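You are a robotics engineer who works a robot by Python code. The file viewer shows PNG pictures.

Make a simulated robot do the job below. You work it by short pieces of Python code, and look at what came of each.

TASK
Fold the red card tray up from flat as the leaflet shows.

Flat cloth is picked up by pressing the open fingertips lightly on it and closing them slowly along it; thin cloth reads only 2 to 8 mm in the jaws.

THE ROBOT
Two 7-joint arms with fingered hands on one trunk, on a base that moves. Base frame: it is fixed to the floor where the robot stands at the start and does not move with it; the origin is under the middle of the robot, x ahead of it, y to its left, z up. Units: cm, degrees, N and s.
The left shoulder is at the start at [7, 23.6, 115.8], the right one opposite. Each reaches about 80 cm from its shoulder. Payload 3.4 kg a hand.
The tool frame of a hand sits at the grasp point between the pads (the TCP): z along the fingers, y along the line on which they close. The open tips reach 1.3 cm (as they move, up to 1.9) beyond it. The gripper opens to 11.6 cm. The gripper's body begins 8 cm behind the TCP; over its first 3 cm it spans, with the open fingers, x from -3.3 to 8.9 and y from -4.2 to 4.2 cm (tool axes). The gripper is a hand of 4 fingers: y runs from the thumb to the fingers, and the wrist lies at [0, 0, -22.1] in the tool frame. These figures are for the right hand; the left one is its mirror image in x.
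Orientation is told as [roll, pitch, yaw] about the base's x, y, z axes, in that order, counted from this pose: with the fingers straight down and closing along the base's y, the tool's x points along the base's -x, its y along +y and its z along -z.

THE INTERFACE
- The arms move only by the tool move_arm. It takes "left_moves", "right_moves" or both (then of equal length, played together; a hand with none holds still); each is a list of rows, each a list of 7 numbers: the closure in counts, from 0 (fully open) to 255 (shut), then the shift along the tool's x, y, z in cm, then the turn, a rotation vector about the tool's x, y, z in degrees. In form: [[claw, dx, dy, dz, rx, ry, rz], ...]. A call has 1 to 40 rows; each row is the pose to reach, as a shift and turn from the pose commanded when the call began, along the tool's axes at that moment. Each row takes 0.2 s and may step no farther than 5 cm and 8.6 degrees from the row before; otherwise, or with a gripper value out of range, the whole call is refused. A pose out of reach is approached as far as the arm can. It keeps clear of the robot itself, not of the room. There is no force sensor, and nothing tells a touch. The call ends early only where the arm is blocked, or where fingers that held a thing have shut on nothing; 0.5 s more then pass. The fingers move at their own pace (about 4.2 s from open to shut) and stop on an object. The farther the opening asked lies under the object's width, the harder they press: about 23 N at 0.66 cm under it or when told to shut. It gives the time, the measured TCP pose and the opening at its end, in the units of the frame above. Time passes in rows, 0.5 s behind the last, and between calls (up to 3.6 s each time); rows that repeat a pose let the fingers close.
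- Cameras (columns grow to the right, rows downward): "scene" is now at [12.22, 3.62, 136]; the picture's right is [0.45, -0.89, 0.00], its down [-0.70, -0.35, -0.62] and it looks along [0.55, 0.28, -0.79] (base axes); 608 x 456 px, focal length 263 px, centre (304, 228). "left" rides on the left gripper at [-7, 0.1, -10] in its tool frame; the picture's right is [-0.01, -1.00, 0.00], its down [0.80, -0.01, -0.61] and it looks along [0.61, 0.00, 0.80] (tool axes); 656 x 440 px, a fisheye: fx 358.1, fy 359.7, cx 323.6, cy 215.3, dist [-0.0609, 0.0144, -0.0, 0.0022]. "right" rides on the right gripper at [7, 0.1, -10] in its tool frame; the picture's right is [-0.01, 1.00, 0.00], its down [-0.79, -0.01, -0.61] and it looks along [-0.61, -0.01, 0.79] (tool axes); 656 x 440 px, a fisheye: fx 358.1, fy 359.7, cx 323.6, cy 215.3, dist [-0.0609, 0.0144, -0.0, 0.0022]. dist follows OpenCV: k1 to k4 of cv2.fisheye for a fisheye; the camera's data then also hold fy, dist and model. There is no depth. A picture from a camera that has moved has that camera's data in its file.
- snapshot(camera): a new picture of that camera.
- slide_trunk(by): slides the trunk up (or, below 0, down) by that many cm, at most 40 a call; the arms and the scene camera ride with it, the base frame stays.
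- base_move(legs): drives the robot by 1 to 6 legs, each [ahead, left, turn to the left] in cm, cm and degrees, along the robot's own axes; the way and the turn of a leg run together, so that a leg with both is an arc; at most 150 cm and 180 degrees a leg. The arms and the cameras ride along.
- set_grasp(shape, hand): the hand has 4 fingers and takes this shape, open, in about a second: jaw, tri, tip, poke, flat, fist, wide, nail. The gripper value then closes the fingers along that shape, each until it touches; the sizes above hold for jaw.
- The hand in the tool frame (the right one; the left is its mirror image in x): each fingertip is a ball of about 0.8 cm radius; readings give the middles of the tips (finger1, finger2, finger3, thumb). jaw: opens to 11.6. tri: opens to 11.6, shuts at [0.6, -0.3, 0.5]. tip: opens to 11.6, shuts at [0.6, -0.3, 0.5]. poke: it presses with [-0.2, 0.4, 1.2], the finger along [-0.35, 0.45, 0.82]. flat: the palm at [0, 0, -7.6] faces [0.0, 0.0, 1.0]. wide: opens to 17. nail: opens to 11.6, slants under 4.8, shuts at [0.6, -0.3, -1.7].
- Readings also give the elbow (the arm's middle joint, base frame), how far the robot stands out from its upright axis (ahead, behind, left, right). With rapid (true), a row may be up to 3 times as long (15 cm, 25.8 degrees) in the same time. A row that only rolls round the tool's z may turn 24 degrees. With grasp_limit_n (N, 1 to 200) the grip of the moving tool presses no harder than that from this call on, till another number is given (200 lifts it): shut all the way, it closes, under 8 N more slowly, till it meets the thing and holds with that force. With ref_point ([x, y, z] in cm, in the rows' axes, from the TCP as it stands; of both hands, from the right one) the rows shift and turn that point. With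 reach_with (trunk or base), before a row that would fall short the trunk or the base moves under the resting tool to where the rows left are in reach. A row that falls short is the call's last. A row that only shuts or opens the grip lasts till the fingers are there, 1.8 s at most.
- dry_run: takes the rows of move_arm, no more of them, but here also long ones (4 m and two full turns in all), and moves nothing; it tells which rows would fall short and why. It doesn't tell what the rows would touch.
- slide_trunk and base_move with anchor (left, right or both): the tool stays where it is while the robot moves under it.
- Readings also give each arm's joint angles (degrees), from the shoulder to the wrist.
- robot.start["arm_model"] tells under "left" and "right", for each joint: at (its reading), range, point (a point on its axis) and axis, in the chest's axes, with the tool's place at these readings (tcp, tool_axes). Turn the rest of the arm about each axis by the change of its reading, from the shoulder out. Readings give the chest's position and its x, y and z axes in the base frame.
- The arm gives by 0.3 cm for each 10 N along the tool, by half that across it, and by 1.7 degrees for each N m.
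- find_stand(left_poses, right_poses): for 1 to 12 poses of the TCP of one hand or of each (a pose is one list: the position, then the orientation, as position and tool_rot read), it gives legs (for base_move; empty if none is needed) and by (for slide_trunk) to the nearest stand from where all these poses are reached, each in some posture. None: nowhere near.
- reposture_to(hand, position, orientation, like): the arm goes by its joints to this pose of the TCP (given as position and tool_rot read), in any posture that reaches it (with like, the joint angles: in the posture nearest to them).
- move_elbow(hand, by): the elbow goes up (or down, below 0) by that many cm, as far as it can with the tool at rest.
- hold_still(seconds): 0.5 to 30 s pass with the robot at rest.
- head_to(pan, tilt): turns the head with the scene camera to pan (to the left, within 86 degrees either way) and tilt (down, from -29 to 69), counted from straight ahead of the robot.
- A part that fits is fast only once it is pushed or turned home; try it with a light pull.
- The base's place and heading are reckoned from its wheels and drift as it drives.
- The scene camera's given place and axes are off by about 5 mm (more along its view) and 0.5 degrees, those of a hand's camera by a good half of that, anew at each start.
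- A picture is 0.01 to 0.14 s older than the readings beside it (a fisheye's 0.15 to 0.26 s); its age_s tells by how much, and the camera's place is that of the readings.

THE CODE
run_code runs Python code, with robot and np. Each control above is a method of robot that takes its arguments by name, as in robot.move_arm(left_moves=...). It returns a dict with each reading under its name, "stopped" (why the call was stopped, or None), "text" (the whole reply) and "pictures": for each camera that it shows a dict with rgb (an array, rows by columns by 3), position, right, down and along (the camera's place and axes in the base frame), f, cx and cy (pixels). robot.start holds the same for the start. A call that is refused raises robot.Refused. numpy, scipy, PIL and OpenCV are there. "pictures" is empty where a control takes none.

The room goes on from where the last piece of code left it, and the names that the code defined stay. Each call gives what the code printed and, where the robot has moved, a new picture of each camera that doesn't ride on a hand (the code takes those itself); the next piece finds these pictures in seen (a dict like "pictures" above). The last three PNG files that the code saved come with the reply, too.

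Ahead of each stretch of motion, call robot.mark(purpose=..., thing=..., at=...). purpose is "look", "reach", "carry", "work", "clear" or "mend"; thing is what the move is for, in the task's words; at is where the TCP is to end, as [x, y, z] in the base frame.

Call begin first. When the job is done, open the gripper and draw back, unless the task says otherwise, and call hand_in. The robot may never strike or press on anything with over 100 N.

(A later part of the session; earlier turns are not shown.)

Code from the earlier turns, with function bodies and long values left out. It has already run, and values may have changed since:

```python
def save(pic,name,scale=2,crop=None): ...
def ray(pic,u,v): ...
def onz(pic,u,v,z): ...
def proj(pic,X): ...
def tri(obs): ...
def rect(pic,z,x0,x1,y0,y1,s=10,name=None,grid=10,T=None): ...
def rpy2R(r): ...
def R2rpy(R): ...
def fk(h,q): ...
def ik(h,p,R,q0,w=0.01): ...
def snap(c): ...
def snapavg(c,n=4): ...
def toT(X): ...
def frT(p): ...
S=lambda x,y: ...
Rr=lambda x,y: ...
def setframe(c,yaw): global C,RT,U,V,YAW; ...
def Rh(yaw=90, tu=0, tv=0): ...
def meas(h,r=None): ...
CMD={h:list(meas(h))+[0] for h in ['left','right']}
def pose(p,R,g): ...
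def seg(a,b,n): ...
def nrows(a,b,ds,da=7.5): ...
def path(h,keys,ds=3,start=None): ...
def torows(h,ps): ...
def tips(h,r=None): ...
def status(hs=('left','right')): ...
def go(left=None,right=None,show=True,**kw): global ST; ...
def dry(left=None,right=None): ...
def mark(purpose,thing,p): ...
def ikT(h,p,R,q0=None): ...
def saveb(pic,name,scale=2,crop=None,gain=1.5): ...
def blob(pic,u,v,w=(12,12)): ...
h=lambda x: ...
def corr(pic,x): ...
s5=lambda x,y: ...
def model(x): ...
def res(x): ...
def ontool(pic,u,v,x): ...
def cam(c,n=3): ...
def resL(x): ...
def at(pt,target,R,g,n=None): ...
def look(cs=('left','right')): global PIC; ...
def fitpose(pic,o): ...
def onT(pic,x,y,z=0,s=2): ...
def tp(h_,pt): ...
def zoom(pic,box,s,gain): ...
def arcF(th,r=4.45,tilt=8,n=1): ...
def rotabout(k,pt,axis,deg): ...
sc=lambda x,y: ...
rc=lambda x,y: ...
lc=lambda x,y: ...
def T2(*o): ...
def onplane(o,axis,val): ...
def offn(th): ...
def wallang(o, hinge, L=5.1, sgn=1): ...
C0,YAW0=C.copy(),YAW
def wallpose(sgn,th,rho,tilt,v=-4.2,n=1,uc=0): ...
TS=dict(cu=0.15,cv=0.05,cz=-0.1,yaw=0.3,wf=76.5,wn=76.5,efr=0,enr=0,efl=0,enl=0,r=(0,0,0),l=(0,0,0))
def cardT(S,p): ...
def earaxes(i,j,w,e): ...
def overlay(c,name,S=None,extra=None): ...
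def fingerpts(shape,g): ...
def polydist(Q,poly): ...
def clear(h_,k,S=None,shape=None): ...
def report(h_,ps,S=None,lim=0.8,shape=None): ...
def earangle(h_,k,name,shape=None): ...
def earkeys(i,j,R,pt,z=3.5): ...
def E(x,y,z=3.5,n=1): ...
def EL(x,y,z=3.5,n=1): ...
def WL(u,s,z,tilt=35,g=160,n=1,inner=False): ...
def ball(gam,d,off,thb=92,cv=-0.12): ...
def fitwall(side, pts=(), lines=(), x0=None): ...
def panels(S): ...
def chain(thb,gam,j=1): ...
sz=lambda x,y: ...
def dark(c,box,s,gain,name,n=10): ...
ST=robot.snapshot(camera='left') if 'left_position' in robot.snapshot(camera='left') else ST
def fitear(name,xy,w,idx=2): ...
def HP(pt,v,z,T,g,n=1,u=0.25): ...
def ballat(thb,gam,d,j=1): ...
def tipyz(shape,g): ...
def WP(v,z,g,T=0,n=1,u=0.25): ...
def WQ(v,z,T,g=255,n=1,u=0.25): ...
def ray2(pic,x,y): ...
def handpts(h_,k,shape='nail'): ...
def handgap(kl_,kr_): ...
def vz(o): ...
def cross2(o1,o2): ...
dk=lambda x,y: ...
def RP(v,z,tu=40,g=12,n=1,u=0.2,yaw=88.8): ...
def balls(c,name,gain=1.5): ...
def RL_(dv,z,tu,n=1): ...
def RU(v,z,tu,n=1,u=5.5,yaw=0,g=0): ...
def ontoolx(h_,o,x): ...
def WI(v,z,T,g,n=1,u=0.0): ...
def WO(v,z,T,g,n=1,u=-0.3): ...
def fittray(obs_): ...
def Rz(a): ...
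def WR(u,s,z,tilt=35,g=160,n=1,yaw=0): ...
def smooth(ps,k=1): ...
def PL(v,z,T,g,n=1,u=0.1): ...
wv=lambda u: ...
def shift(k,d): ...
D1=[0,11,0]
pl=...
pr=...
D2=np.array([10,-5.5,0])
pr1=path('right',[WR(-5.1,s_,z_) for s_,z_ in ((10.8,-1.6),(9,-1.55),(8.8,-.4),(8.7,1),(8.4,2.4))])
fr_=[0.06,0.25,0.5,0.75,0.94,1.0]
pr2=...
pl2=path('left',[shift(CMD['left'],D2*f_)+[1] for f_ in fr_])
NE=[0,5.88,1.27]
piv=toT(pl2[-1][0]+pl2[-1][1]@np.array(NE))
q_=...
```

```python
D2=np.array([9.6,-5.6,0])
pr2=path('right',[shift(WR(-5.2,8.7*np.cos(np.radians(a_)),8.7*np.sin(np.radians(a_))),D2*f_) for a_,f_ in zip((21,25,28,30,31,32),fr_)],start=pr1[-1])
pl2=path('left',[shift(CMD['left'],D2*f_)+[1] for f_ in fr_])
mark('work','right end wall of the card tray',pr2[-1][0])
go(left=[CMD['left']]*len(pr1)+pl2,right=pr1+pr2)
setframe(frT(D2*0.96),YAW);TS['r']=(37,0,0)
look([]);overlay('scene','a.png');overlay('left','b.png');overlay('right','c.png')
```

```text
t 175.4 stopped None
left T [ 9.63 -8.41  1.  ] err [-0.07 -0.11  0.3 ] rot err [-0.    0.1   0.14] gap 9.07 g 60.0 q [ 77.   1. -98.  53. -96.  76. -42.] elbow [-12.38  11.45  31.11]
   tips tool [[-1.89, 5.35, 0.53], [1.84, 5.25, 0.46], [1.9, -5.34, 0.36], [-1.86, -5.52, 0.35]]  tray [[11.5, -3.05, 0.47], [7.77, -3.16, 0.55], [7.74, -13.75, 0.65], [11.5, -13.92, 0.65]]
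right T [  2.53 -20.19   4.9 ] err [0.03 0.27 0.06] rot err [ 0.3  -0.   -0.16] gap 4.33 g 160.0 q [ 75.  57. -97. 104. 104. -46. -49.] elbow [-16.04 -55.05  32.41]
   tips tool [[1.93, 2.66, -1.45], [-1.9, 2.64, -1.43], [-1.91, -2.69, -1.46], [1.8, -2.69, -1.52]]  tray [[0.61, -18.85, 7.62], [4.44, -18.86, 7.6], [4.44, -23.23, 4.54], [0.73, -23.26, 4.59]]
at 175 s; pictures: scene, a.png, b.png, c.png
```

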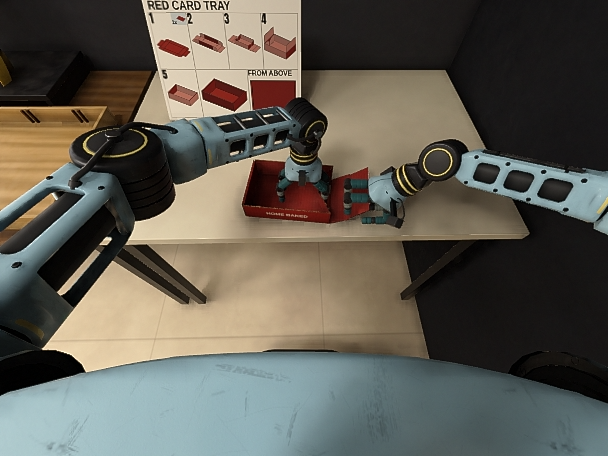

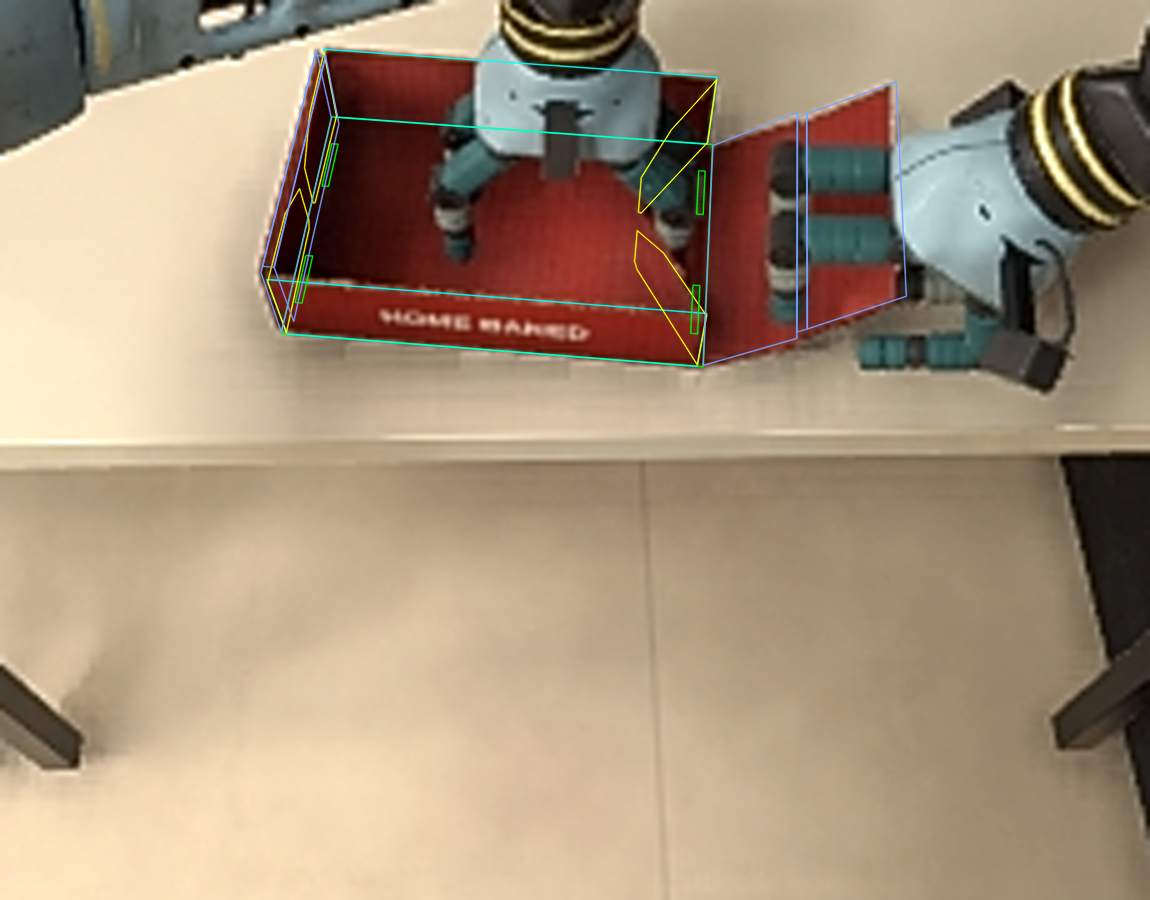

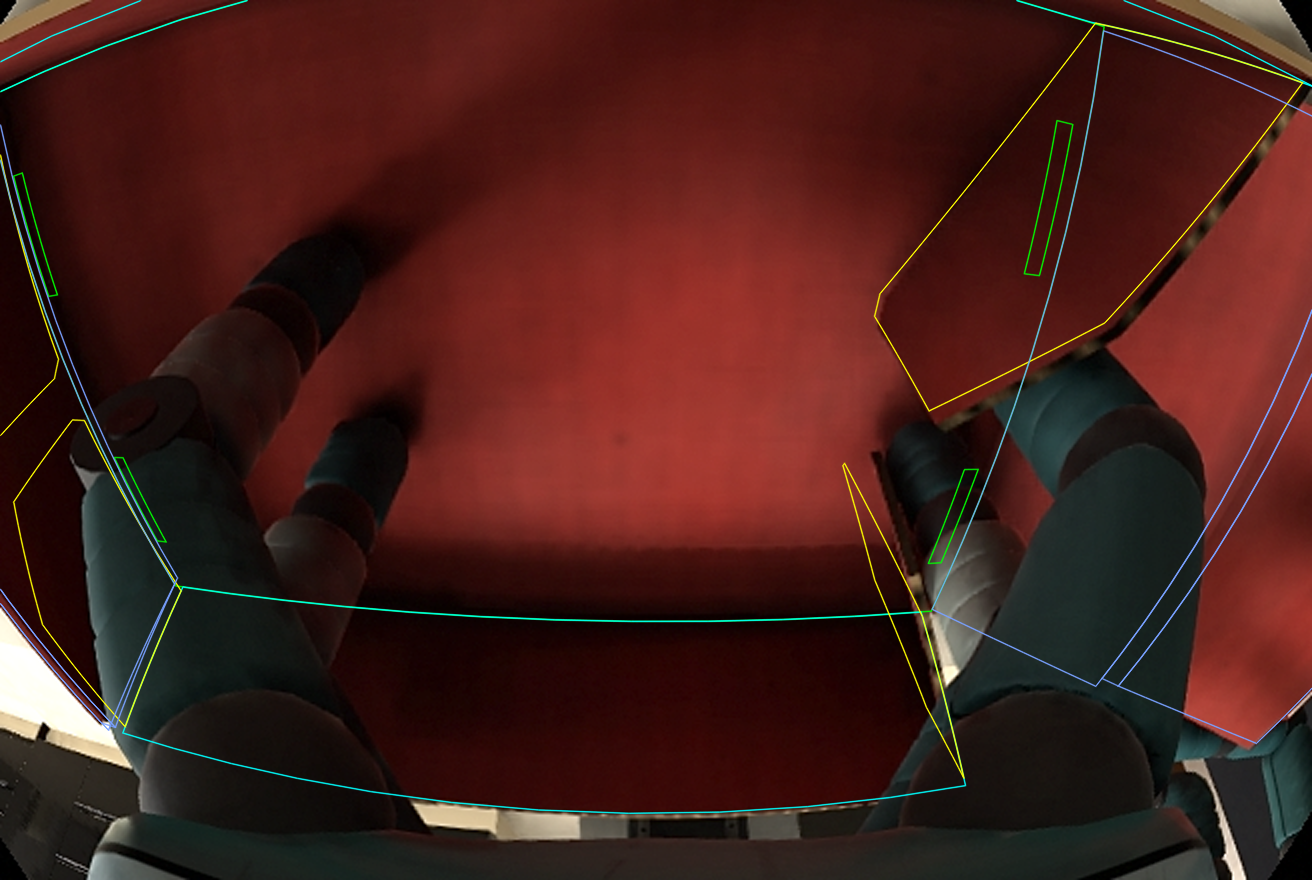

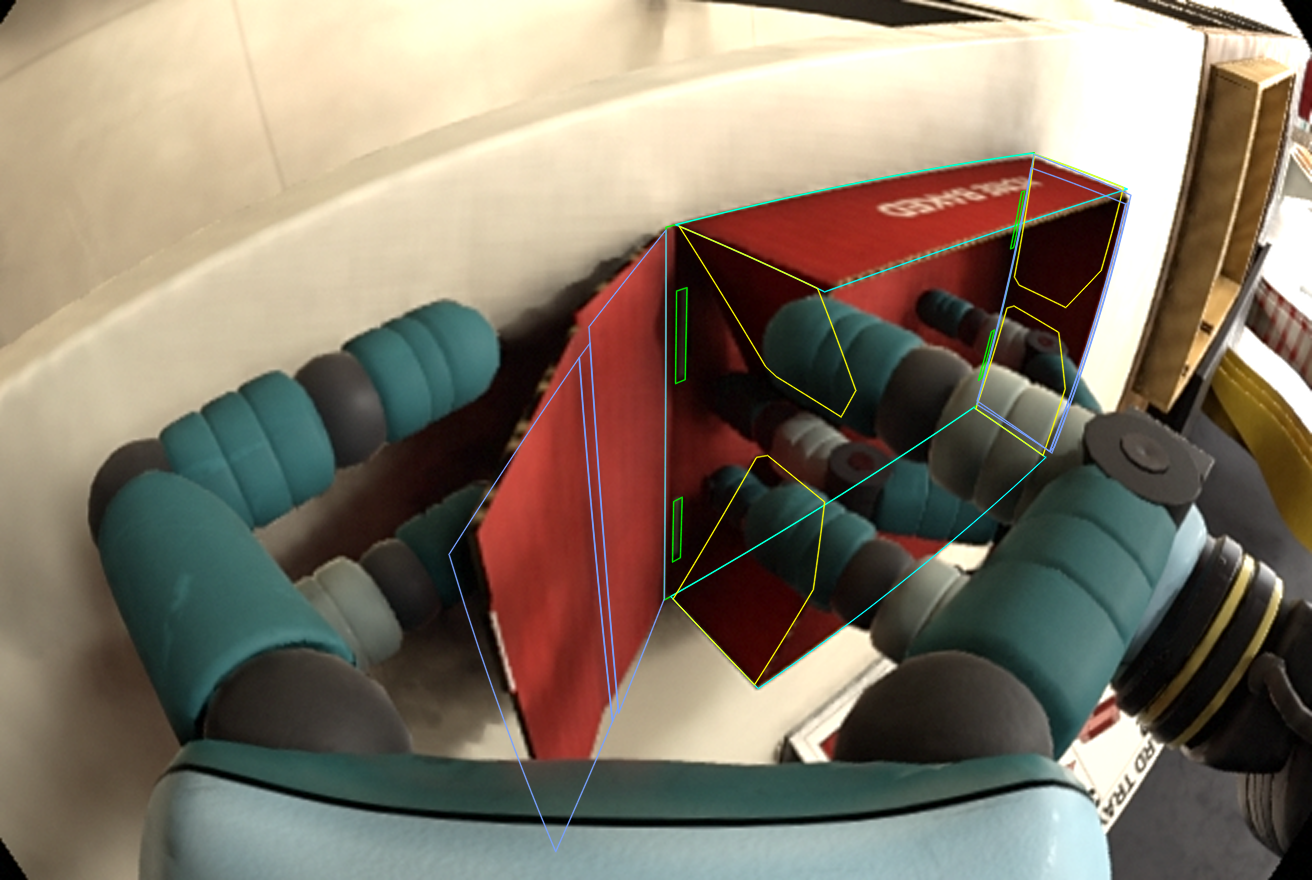

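```python
setframe(frT([0.15,0,0]),YAW)
piv=toT(CMD['left'][0]+CMD['left'][1]@np.array(NE));print(piv)
def LK(T,g=60,n=1,dz=None,dv=0):
    y,_=tipyz('nail',g);dz=-0.35*min(T,40)/40 if dz is None else dz
    return at([0,y+0.63+(60-g)*0.003,1.27-(60-g)*0.003],piv+[0,dv,dz],Rh(0,-T),g,n)
def RB_(thb,gam,d,tilt,yaw=0,u=-5.3):
    b=ballat(thb,gam,d);return WR(u,b[0]-10.6,b[1]-0.05,tilt,yaw=yaw)
arc=lambda a,r,tilt,yaw:WR(-5.2,r*np.cos(np.radians(a)),r*np.sin(np.radians(a)),tilt,yaw=yaw)
pr=path('right',[arc(41,8.7,35,2),arc(50,8.7,35,4),arc(58,8.7,35,6),arc(66,8.7,35,8),arc(73,8.7,35,10),arc(80,8.7,35,10),arc(87,8.8,35,10),RB_(90.5,30,3.5,33,10)])
pl=path('left',[LK(T_) for T_ in (1,8,16,24,32,40,45,46)])
for a_,b_,th_,gm_ in zip(pl,pr,(44,52,60,67,74,80,86,90),(10,10,12,13,14,15,16,30)):
    S_=dict(TS,r=(th_,gm_/2,gm_/2),efr=90,enr=90)
    print(toT(b_[0]),handgap(a_,b_),{n:v for n,v in clear('left',a_,S_).items() if v[0]<1.0 and n not in('floor','table')},{n:v for n,v in clear('right',b_,S_).items() if v[0]<0.8})
dry(left=pl,right=pr)
```

```text
[ 0.33  2.96 -0.57]
[ -7.21 -14.11   5.94] (4.82, 2, 1) {'efr': (0.96, 3), 'enr': (0.98, 2)} {'ir': (0.13, 2)}
[ -7.31 -13.21   6.9 ] (4.67, 2, 1) {} {'ir': (-0.02, 2)}
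[ -7.42 -12.3    7.61] (4.61, 2, 1) {} {'ir': (0.09, 2)}
[ -7.52 -11.31   8.18] (4.69, 2, 1) {} {'ir': (-0.01, 2)}
[ -7.61 -10.4    8.55] (4.93, 2, 1) {} {'ir': (0.05, 2)}
[-7.61 -9.36  8.8 ] (4.93, 2, 1) {} {'ir': (-0.05, 2)}
[-7.61 -8.31  9.02] (4.67, 2, 1) {} {'ir': (-0.11, 2)}
[-7.72 -6.65  9.17] (3.93, 2, 1) {} {'ir': (-0.13, 2)}
every row is in reach
left fingertips at the last pose, as now bent (base frame): [[56.8, 26.8, 78.2], [53.0, 26.3, 78.3], [54.0, 18.9, 86.0], [57.8, 19.3, 86.1]]
right fingertips at the last pose, as now bent (base frame): [[46.1, 16.5, 90.2], [49.8, 17.7, 90.2], [51.1, 13.3, 87.3], [47.6, 12.2, 87.3]]
at 175 s; pictures: scene
```

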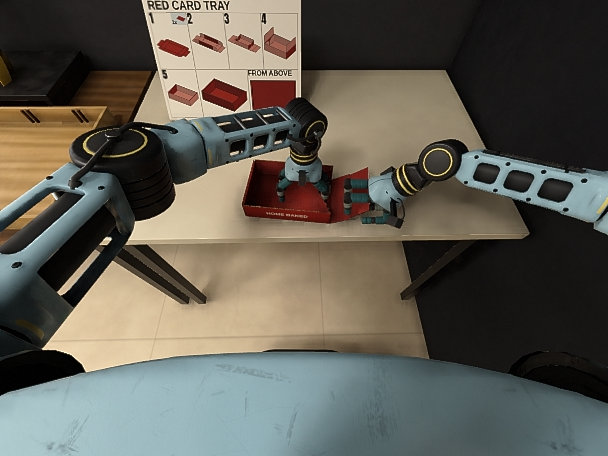

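```python
mark('work','right end wall of the card tray',pr[-1][0])
go(left=pl,right=pr)
TS.update(r=(90,15,15),efr=90,enr=90)
look([]);overlay('scene','a.png');overlay('left','b.png');overlay('right','c.png')
```

```text
t 177.6 stopped None
left T [ 0.35 -0.37  4.65] err [ 0.01 -0.15  0.46] rot err [ 0.5  -0.3   0.05] gap 8.89 g 60.0 q [ 61.  28. -75.  66. -70.  61. -73.] elbow [-26.61  29.28  25.84]
   tips tool [[-1.95, 4.93, 0.47], [1.94, 4.89, 0.47], [1.82, -5.19, 0.5], [-1.89, -5.34, 0.48]]  tray [[2.31, 2.75, 0.82], [-1.58, 2.72, 0.83], [-1.49, -4.36, 8.0], [2.22, -4.45, 8.14]]
right T [-7.69 -6.82  9.35] err [ 0.03 -0.17  0.18] rot err [-0.02  0.1  -0.36] gap 4.3 g 160.0 q [ 81.  42. -96. 100. 104. -54. -44.] elbow [-20.89 -44.15  33.79]
   tips tool [[1.93, 2.66, -1.45], [-1.9, 2.64, -1.43], [-1.91, -2.69, -1.46], [1.8, -2.69, -1.52]]  tray [[-9.82, -5.72, 12.02], [-6.05, -5.08, 11.99], [-5.29, -9.51, 9.11], [-8.94, -10.16, 9.17]]
at 178 s; pictures: scene, a.png, b.png, c.png
```

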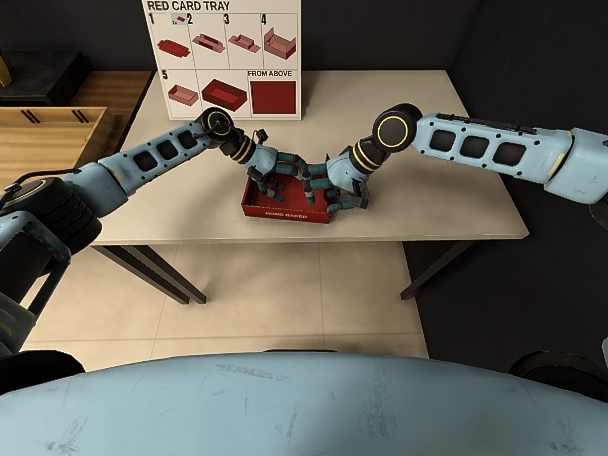

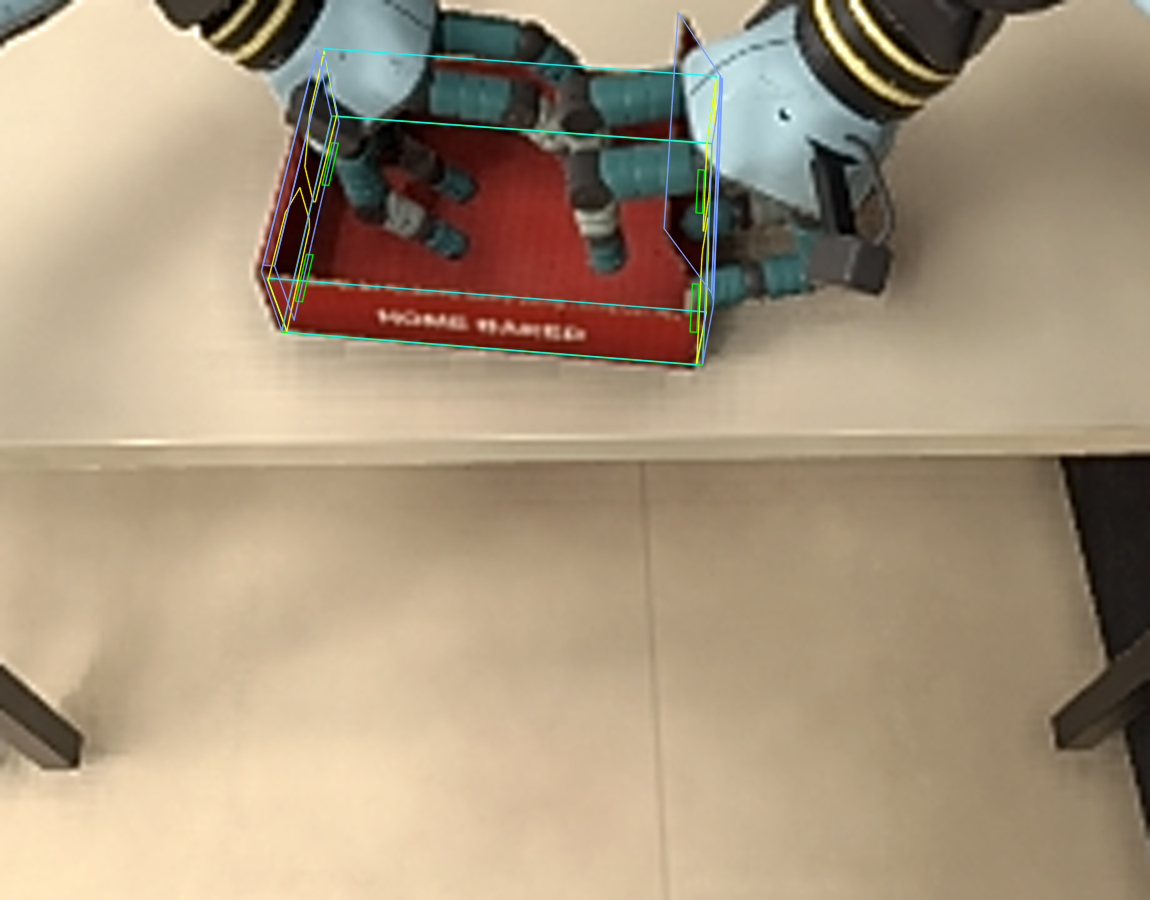

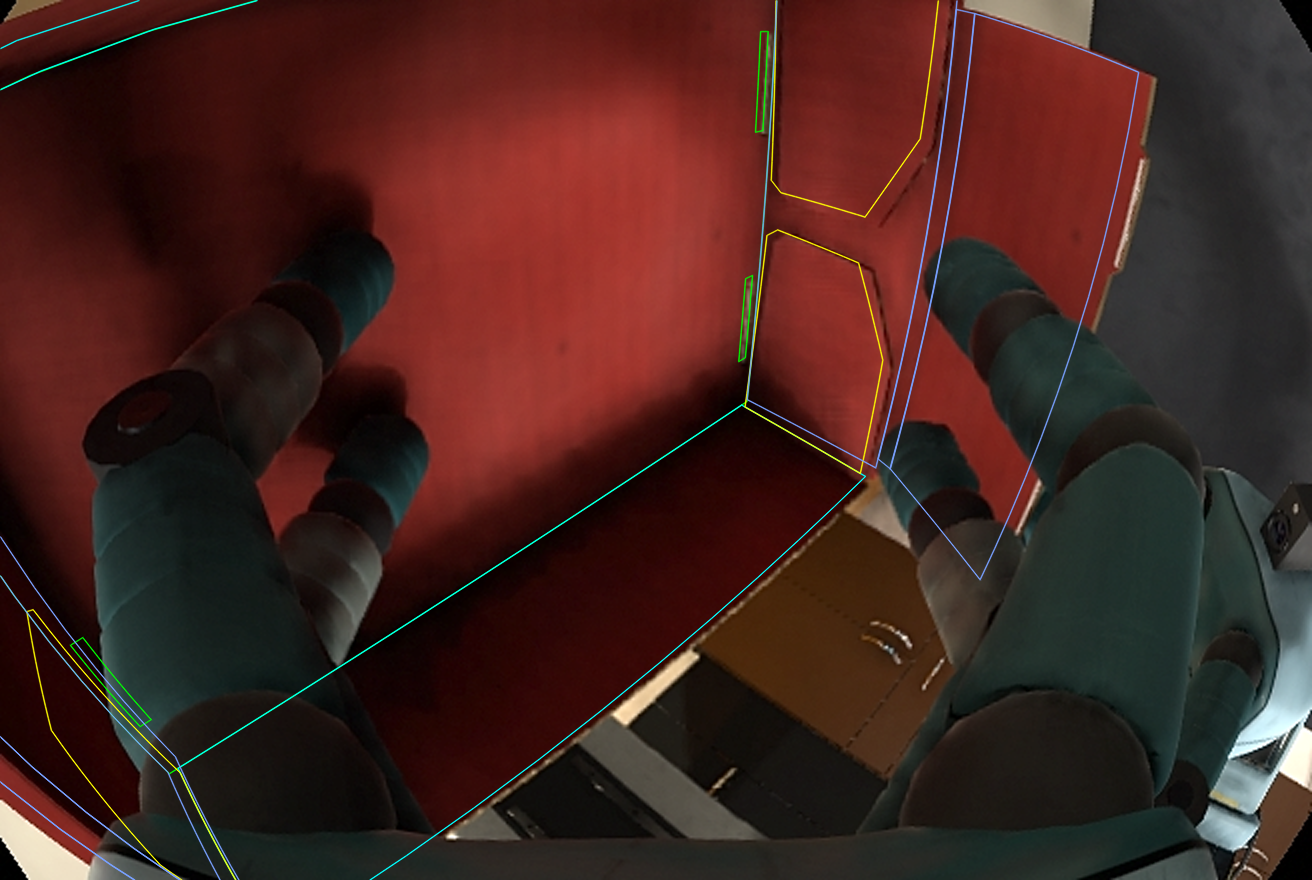

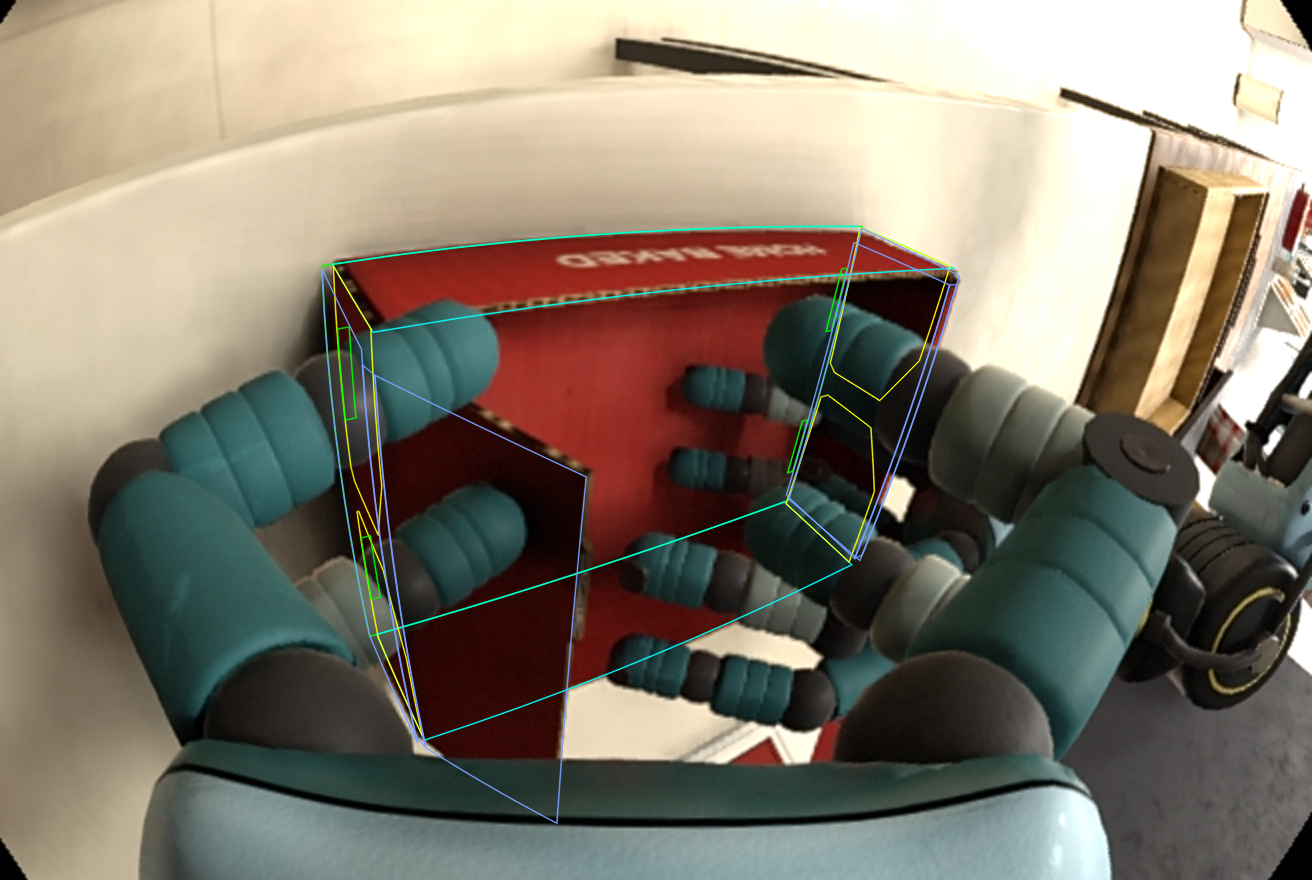

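```python
pr=path('right',[RB_(90.5,45,3.5,29,10),RB_(90.5,62,3.5,24,10),RB_(90.5,80,3.5,18,10),RB_(90.5,97,3.4,13,10),RB_(90.5,104,3.4,11,10)])
pl=path('left',[LK(T_) for T_ in (50,50,48,42,35,29,25.5)])
for i,a_ in enumerate(pl):
    gm_=(45,62,80,97,104,104,104)[i];S_=dict(TS,r=(90,gm_/2,gm_/2));b_=pr[min(i,4)]
    print(toT(b_[0]),handgap(a_,b_),{n:v for n,v in clear('left',a_,S_).items() if v[0]<1.5 and n not in('floor','table')},{n:v for n,v in clear('right',b_,S_).items() if v[0]<0.8})
```

```text
[-7.72 -5.71  8.55] (3.43, 2, 1) {'rl': (1.41, 1), 'il': (1.41, 1)} {'ir': (-0.16, 2)}
[-7.71 -4.81  7.55] (2.95, 2, 1) {'rl': (1.41, 1), 'il': (1.41, 1), 'ir': (1.42, 3)} {'ir': (-0.18, 2)}
[-7.71 -4.17  6.22] (2.78, 2, 1) {'ir': (1.16, 3)} {'ir': (-0.19, 2)}
[-7.7  -3.98  4.87] (2.5, 2, 1) {'ir': (1.4, 2)} {'ir': (-0.18, 2)}
[-7.69 -3.97  4.31] (1.63, 6, 1) {'ir': (0.87, 2)} {'ir': (-0.17, 2)}
[-7.69 -3.97  4.31] (0.81, 6, 1) {'ir': (-0.16, 2)} {'ir': (-0.17, 2)}
[-7.69 -3.97  4.31] (0.47, 6, 1) {'ir': (-0.78, 2)} {'ir': (-0.17, 2)}
at 178 s; pictures: none, as the robot has not moved
```

```python
RV=lambda v,z,tilt,yaw,g=160,n=1,u=-5.3:WR(u,-v-10.6,z+0.1,tilt,g,n,yaw)
pr=path('right',[RB_(90.5,45,3.5,29,13),RB_(90.5,62,3.5,24,16),RB_(90.5,80,3.5,18,19),RB_(90.5,97,3.4,13,22),RB_(90.5,104,3.4,11,22),RB_(90.5,104,3.3,11,22),RV(-8.2,6.3,15,22),RV(-10.6,6.9,22,19),RV(-12.6,6.5,28,15)])
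pl=path('left',[LK(T_) for T_ in (50,50,48,42,35,29,27,26.5)])
print([handgap(pl[min(i,len(pl)-1)],b_) for i,b_ in enumerate(pr)])
mark('work','right inner wall of the card tray',pr[5][0])
go(left=pl,right=pr)
TS.update(r=(90,55,55))
look([]);overlay('scene','a.png');overlay('left','b.png');overlay('right','c.png')
```

```text
[(3.67, 2, 1), (3.47, 2, 1), (3.28, 2, 2), (2.44, 2, 6), (1.61, 2, 6), (1.75, 2, 6), (2.61, 2, 2), (3.61, 2, 1), (3.96, 2, 1)]
t 180.1 stopped None
left T [ 0.24 -1.73  3.57] err [-0.09  0.01  0.62] rot err [0.7  0.   0.04] gap 9.08 g 60.0 q [ 71.  20. -86.  67. -85.  64. -54.] elbow [-23.52  25.82  29.09]
   tips tool [[-1.91, 5.85, 0.41], [1.95, 5.72, 0.39], [1.86, -5.35, 0.58], [-1.83, -5.31, 0.43]]  tray [[2.15, 3.36, 0.66], [-1.71, 3.25, 0.73], [-1.61, -6.8, 5.38], [2.08, -6.69, 5.5]]
right T [-7.84 -9.95  6.39] err [ 0.1   0.1  -0.06] rot err [ 0.1   0.03 -0.16] gap 4.31 g 160.0 q [ 81.  43. -99.  99. 103. -57. -52.] elbow [-21.12 -44.75  33.39]
   tips tool [[1.93, 2.66, -1.45], [-1.9, 2.64, -1.43], [-1.91, -2.69, -1.46], [1.8, -2.69, -1.52]]  tray [[-10.14, -8.84, 8.93], [-6.43, -7.87, 8.9], [-5.21, -12.42, 6.41], [-8.79, -13.4, 6.47]]
at 180 s; pictures: scene, a.png, b.png, c.png
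```

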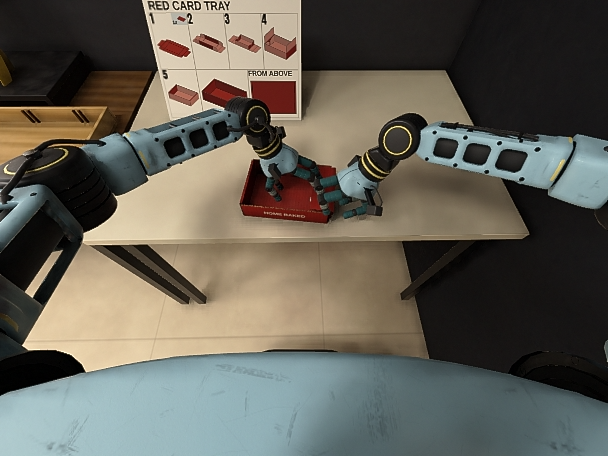

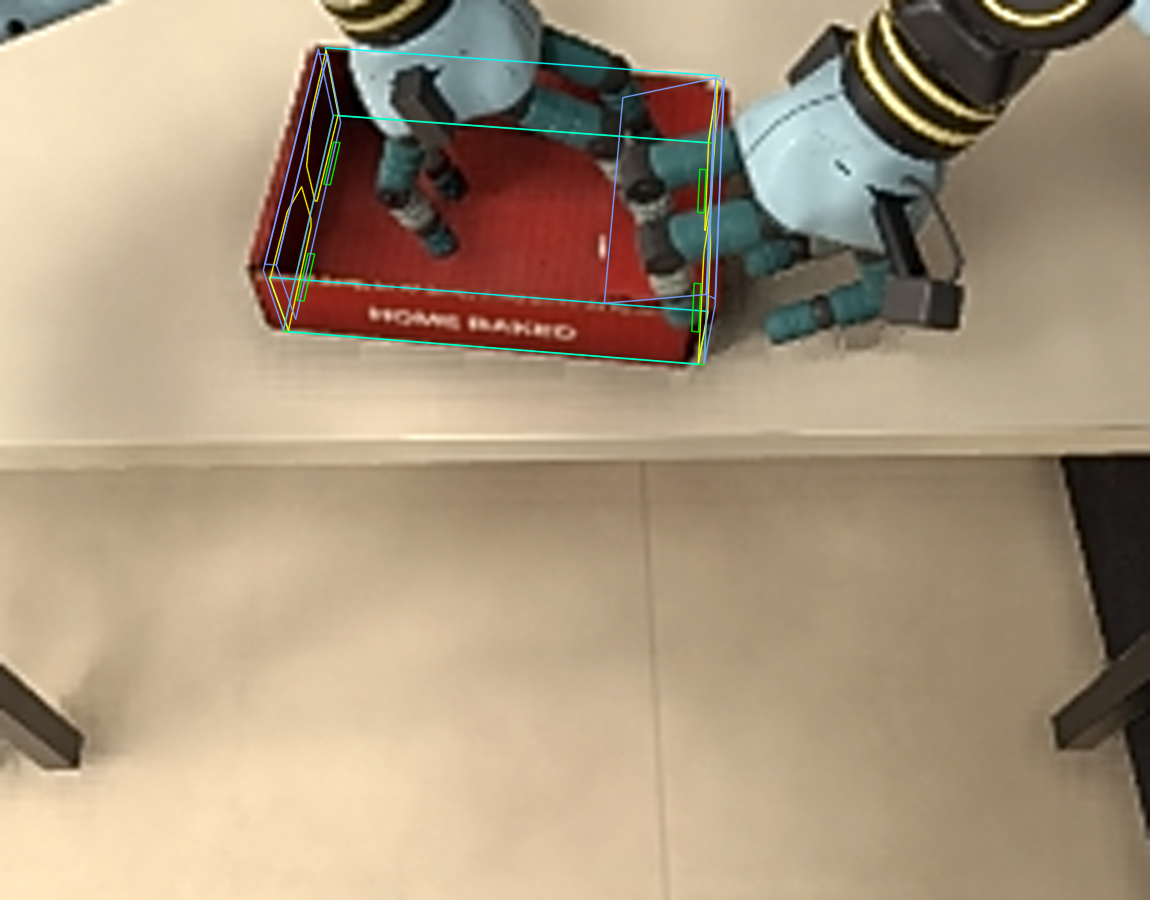

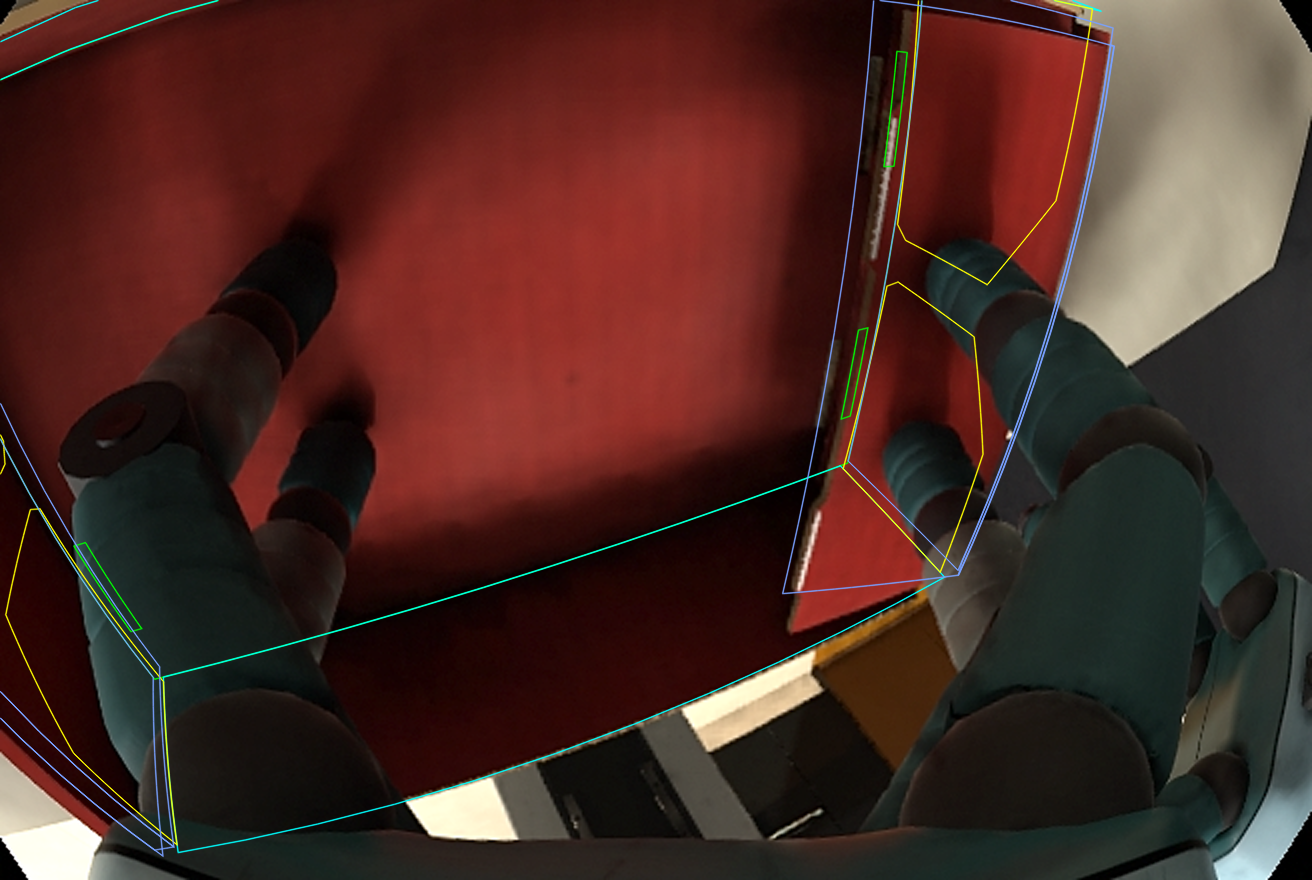

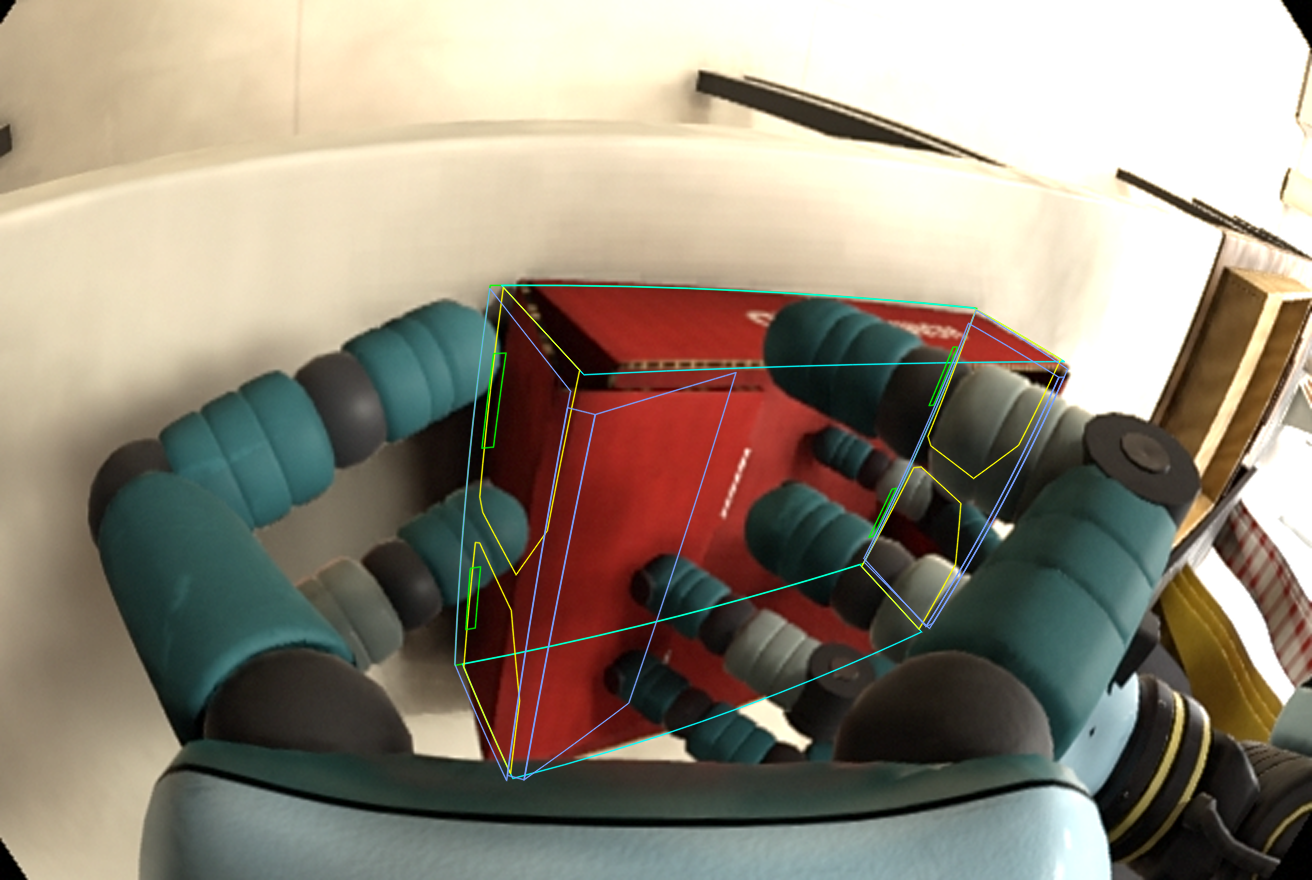

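```python
status()
look(['scene','left','right'])
```

```text
t 180.1 stopped None
left T [ 0.24 -1.73  3.57] err [-0.09  0.01  0.62] rot err [0.7  0.   0.04] gap 9.08 g 60.0 q [ 71.  20. -86.  67. -85.  64. -54.] elbow [-23.52  25.82  29.09]
   tips tool [[-1.91, 5.85, 0.41], [1.95, 5.72, 0.39], [1.86, -5.35, 0.58], [-1.83, -5.31, 0.43]]  tray [[2.15, 3.36, 0.66], [-1.71, 3.25, 0.73], [-1.61, -6.8, 5.38], [2.08, -6.69, 5.5]]
right T [-7.84 -9.95  6.39] err [ 0.1   0.1  -0.06] rot err [ 0.1   0.03 -0.16] gap 4.31 g 160.0 q [ 81.  43. -99.  99. 103. -57. -52.] elbow [-21.12 -44.75  33.39]
   tips tool [[1.93, 2.66, -1.45], [-1.9, 2.64, -1.43], [-1.91, -2.69, -1.46], [1.8, -2.69, -1.52]]  tray [[-10.14, -8.84, 8.93], [-6.43, -7.87, 8.9], [-5.21, -12.42, 6.41], [-8.79, -13.4, 6.47]]
at 180 s; pictures: a.png, b.png, c.png
```

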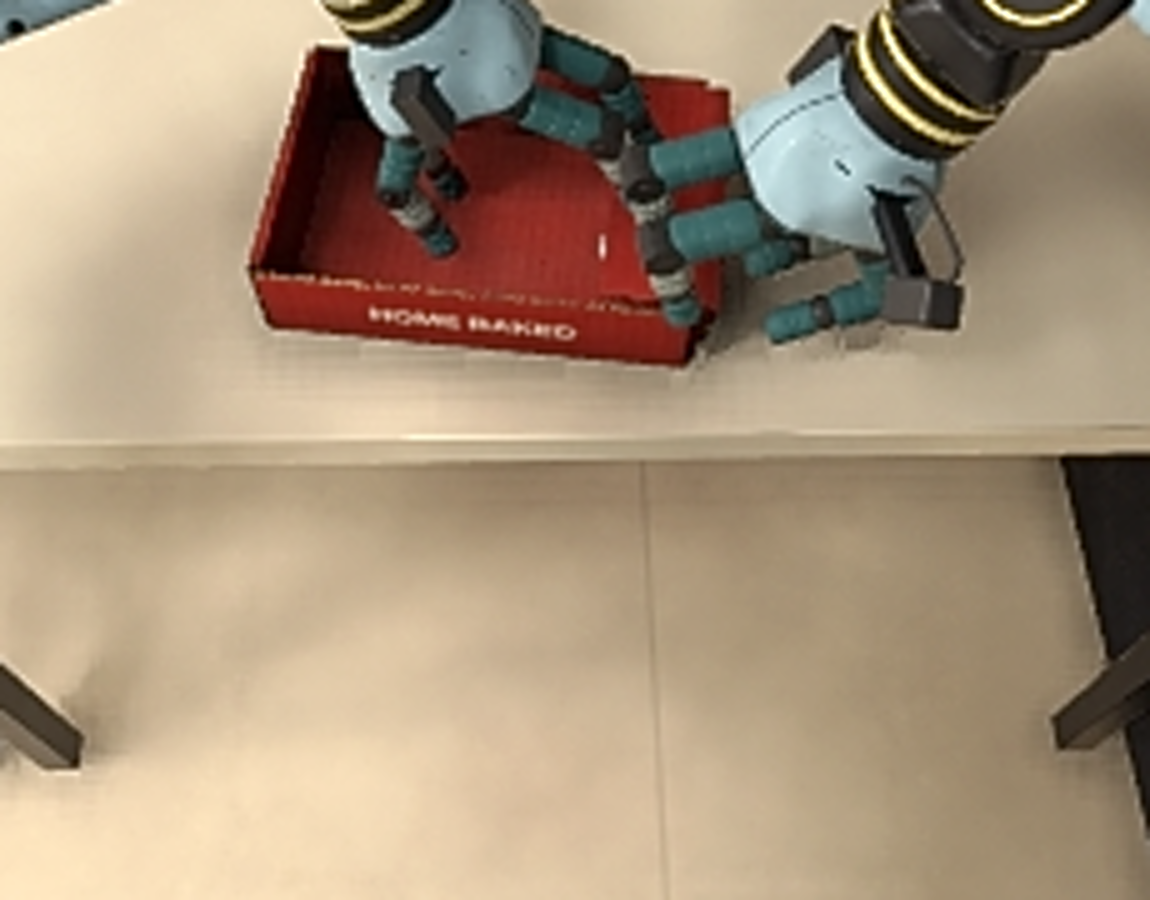

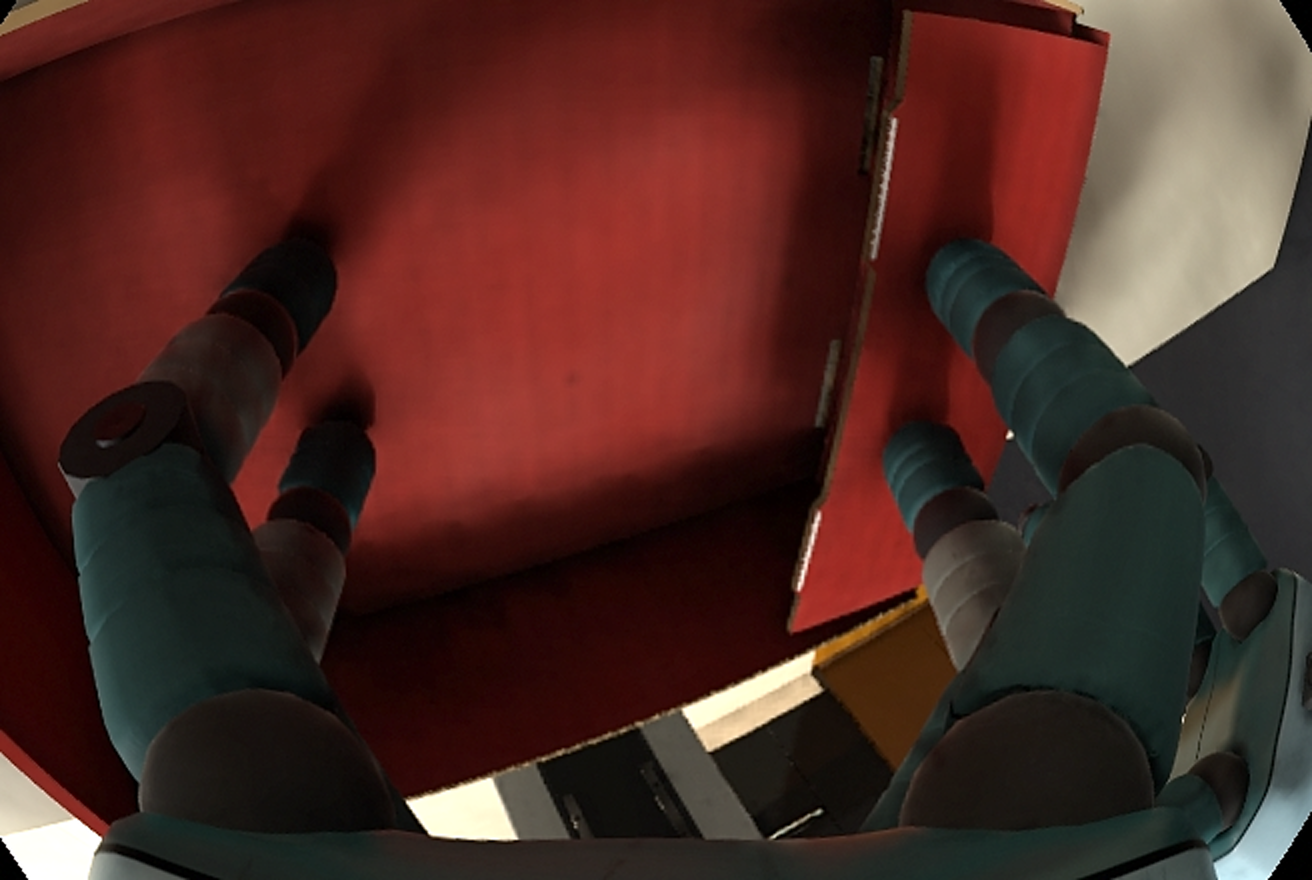

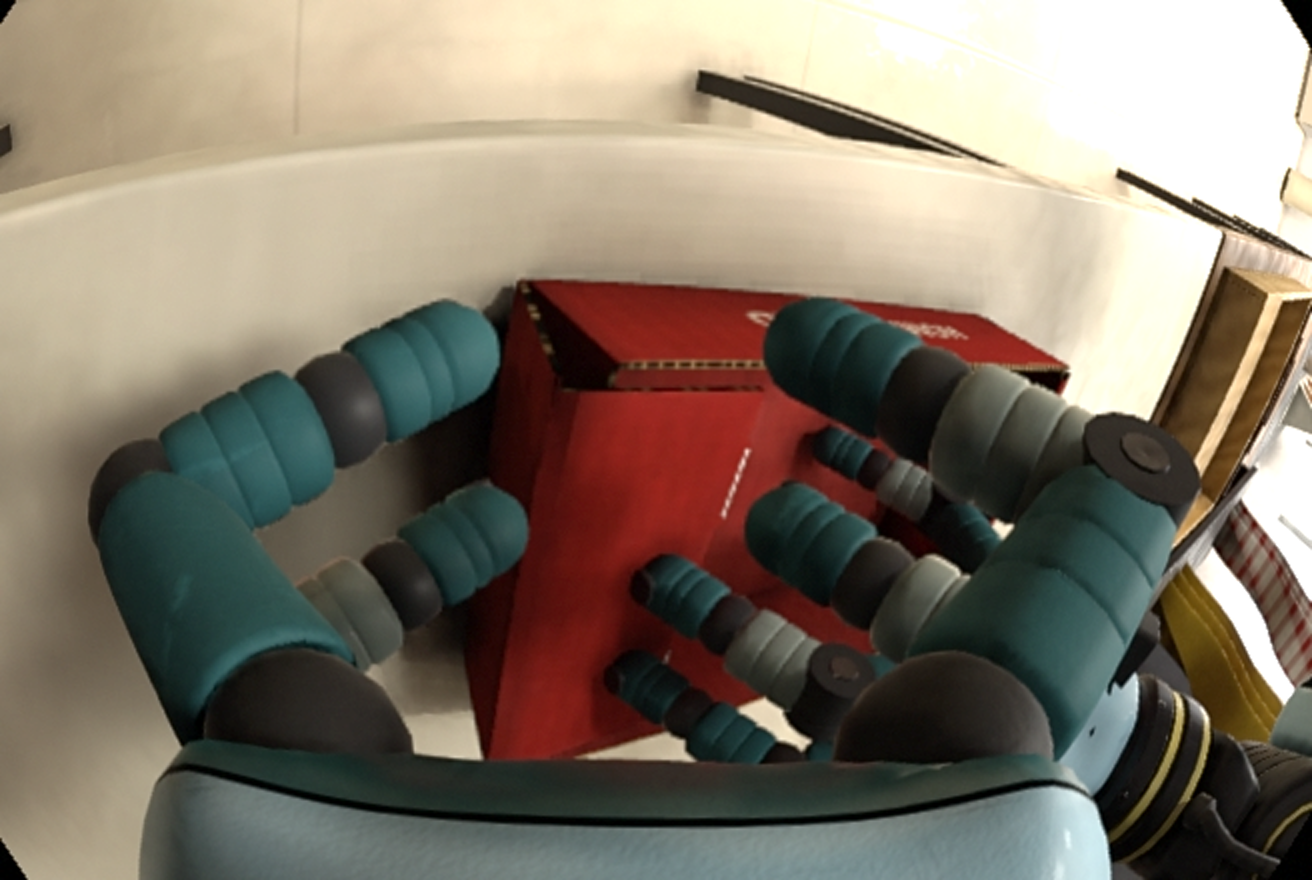

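```python
def ltips(k):
    p,R,g=k[:3];y,z=tipyz('nail',g)
    return toT(p+np.array([[0,y,z],[0,-y,z]])@R.T).round(2).tolist()
for T,g in [(26.5,60),(22,60),(18,60),(14,55),(11,50),(9,45),(9,40),(9,35),(7,40)]:
    k=LK(T,g)
    print(T,g,ltips(k),[handgap(k,RV(*a)) for a in [(-12.4,4.5,33,15),(-10.9,4.3,35,15),(-10.9,4.3,30,15),(-10.9,4.3,30,22),(-10.9,4.3,25,22)]])
```

```text
26.5 60 [[0.33, 2.74, 0.17], [0.33, -6.66, 4.85]] [(3.7, 2, 1), (3.22, 2, 1), (3.19, 2, 1), (3.83, 2, 1), (3.9, 2, 1)]
22 60 [[0.33, 2.66, 0.19], [0.33, -7.08, 4.12]] [(3.52, 2, 1), (3.06, 2, 1), (3.09, 2, 1), (3.7, 2, 1), (3.75, 2, 2)]
18 60 [[0.33, 2.59, 0.2], [0.33, -7.39, 3.44]] [(3.32, 2, 1), (2.99, 2, 1), (3.01, 2, 1), (3.59, 2, 2), (3.59, 2, 2)]
14 55 [[0.33, 2.51, 0.2], [0.33, -7.89, 2.79]] [(3.15, 2, 1), (2.9, 2, 1), (2.96, 2, 1), (3.31, 2, 2), (3.31, 2, 2)]
11 50 [[0.33, 2.45, 0.19], [0.33, -8.3, 2.28]] [(3.08, 2, 1), (2.89, 2, 1), (2.84, 5, 1), (3.07, 2, 2), (3.01, 6, 1)]
9 45 [[0.33, 2.4, 0.17], [0.33, -8.63, 1.92]] [(3.02, 2, 1), (2.71, 5, 1), (2.45, 6, 1), (2.87, 2, 2), (2.65, 6, 1)]
9 40 [[0.33, 2.39, 0.16], [0.33, -8.87, 1.94]] [(3.0, 2, 1), (2.66, 5, 1), (2.34, 6, 1), (2.76, 2, 2), (2.56, 6, 1)]
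9 35 [[0.33, 2.37, 0.15], [0.33, -9.11, 1.97]] [(2.98, 2, 1), (2.61, 5, 1), (2.24, 6, 1), (2.66, 2, 2), (2.47, 6, 1)]
7 40 [[0.33, 2.36, 0.16], [0.33, -8.96, 1.55]] [(2.98, 2, 1), (2.49, 6, 1), (1.99, 6, 1), (2.59, 6, 1), (2.33, 6, 1)]
at 180 s; pictures: none, as the robot has not moved
```

```python
kr=[RV(-12.3,4.7,30,17,n=3),RV(-10.9,4.3,31,18,n=4)]
pr=smooth(path('right',kr))
pl=path('left',[LK(26.5,n=4,dz=-0.15),LK(25,n=3,dz=-0.12),LK(20,n=4,dz=-0.08)])
mark('work','right inner wall of the tray',kr[-1][0])
go(left=pl,right=pr)
look(['scene','left','right'])
```

```text
t 183.7 stopped None
left T [ 0.34 -2.04  2.87] err [0.01 0.09 0.32] rot err [ 0.7  -0.2   0.35] gap 8.8 g 60.0 q [ 73.  16. -89.  65. -88.  67. -49.] elbow [-23.04  24.22  29.8 ]
   tips tool [[-1.96, 5.22, 0.49], [1.85, 5.29, 0.34], [1.9, -5.21, 0.58], [-1.87, -5.31, 0.43]]  tray [[2.28, 2.73, 0.69], [-1.53, 2.83, 0.8], [-1.53, -7.16, 4.04], [2.24, -7.19, 4.23]]
right T [-8.   -8.46  4.29] err [ 0.08  0.04 -0.12] rot err [ 0.25  0.19 -0.06] gap 4.27 g 160.0 q [ 78.  40. -99.  94. 107. -55. -59.] elbow [-20.91 -43.23  32.53]
   tips tool [[1.93, 2.66, -1.45], [-1.9, 2.64, -1.43], [-1.87, -2.75, -1.63], [1.8, -2.69, -1.52]]  tray [[-10.3, -7.61, 6.92], [-6.65, -6.43, 6.88], [-5.23, -10.92, 4.25], [-8.76, -11.95, 4.2]]
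at 184 s; pictures: scene, a.png, b.png, c.png
```

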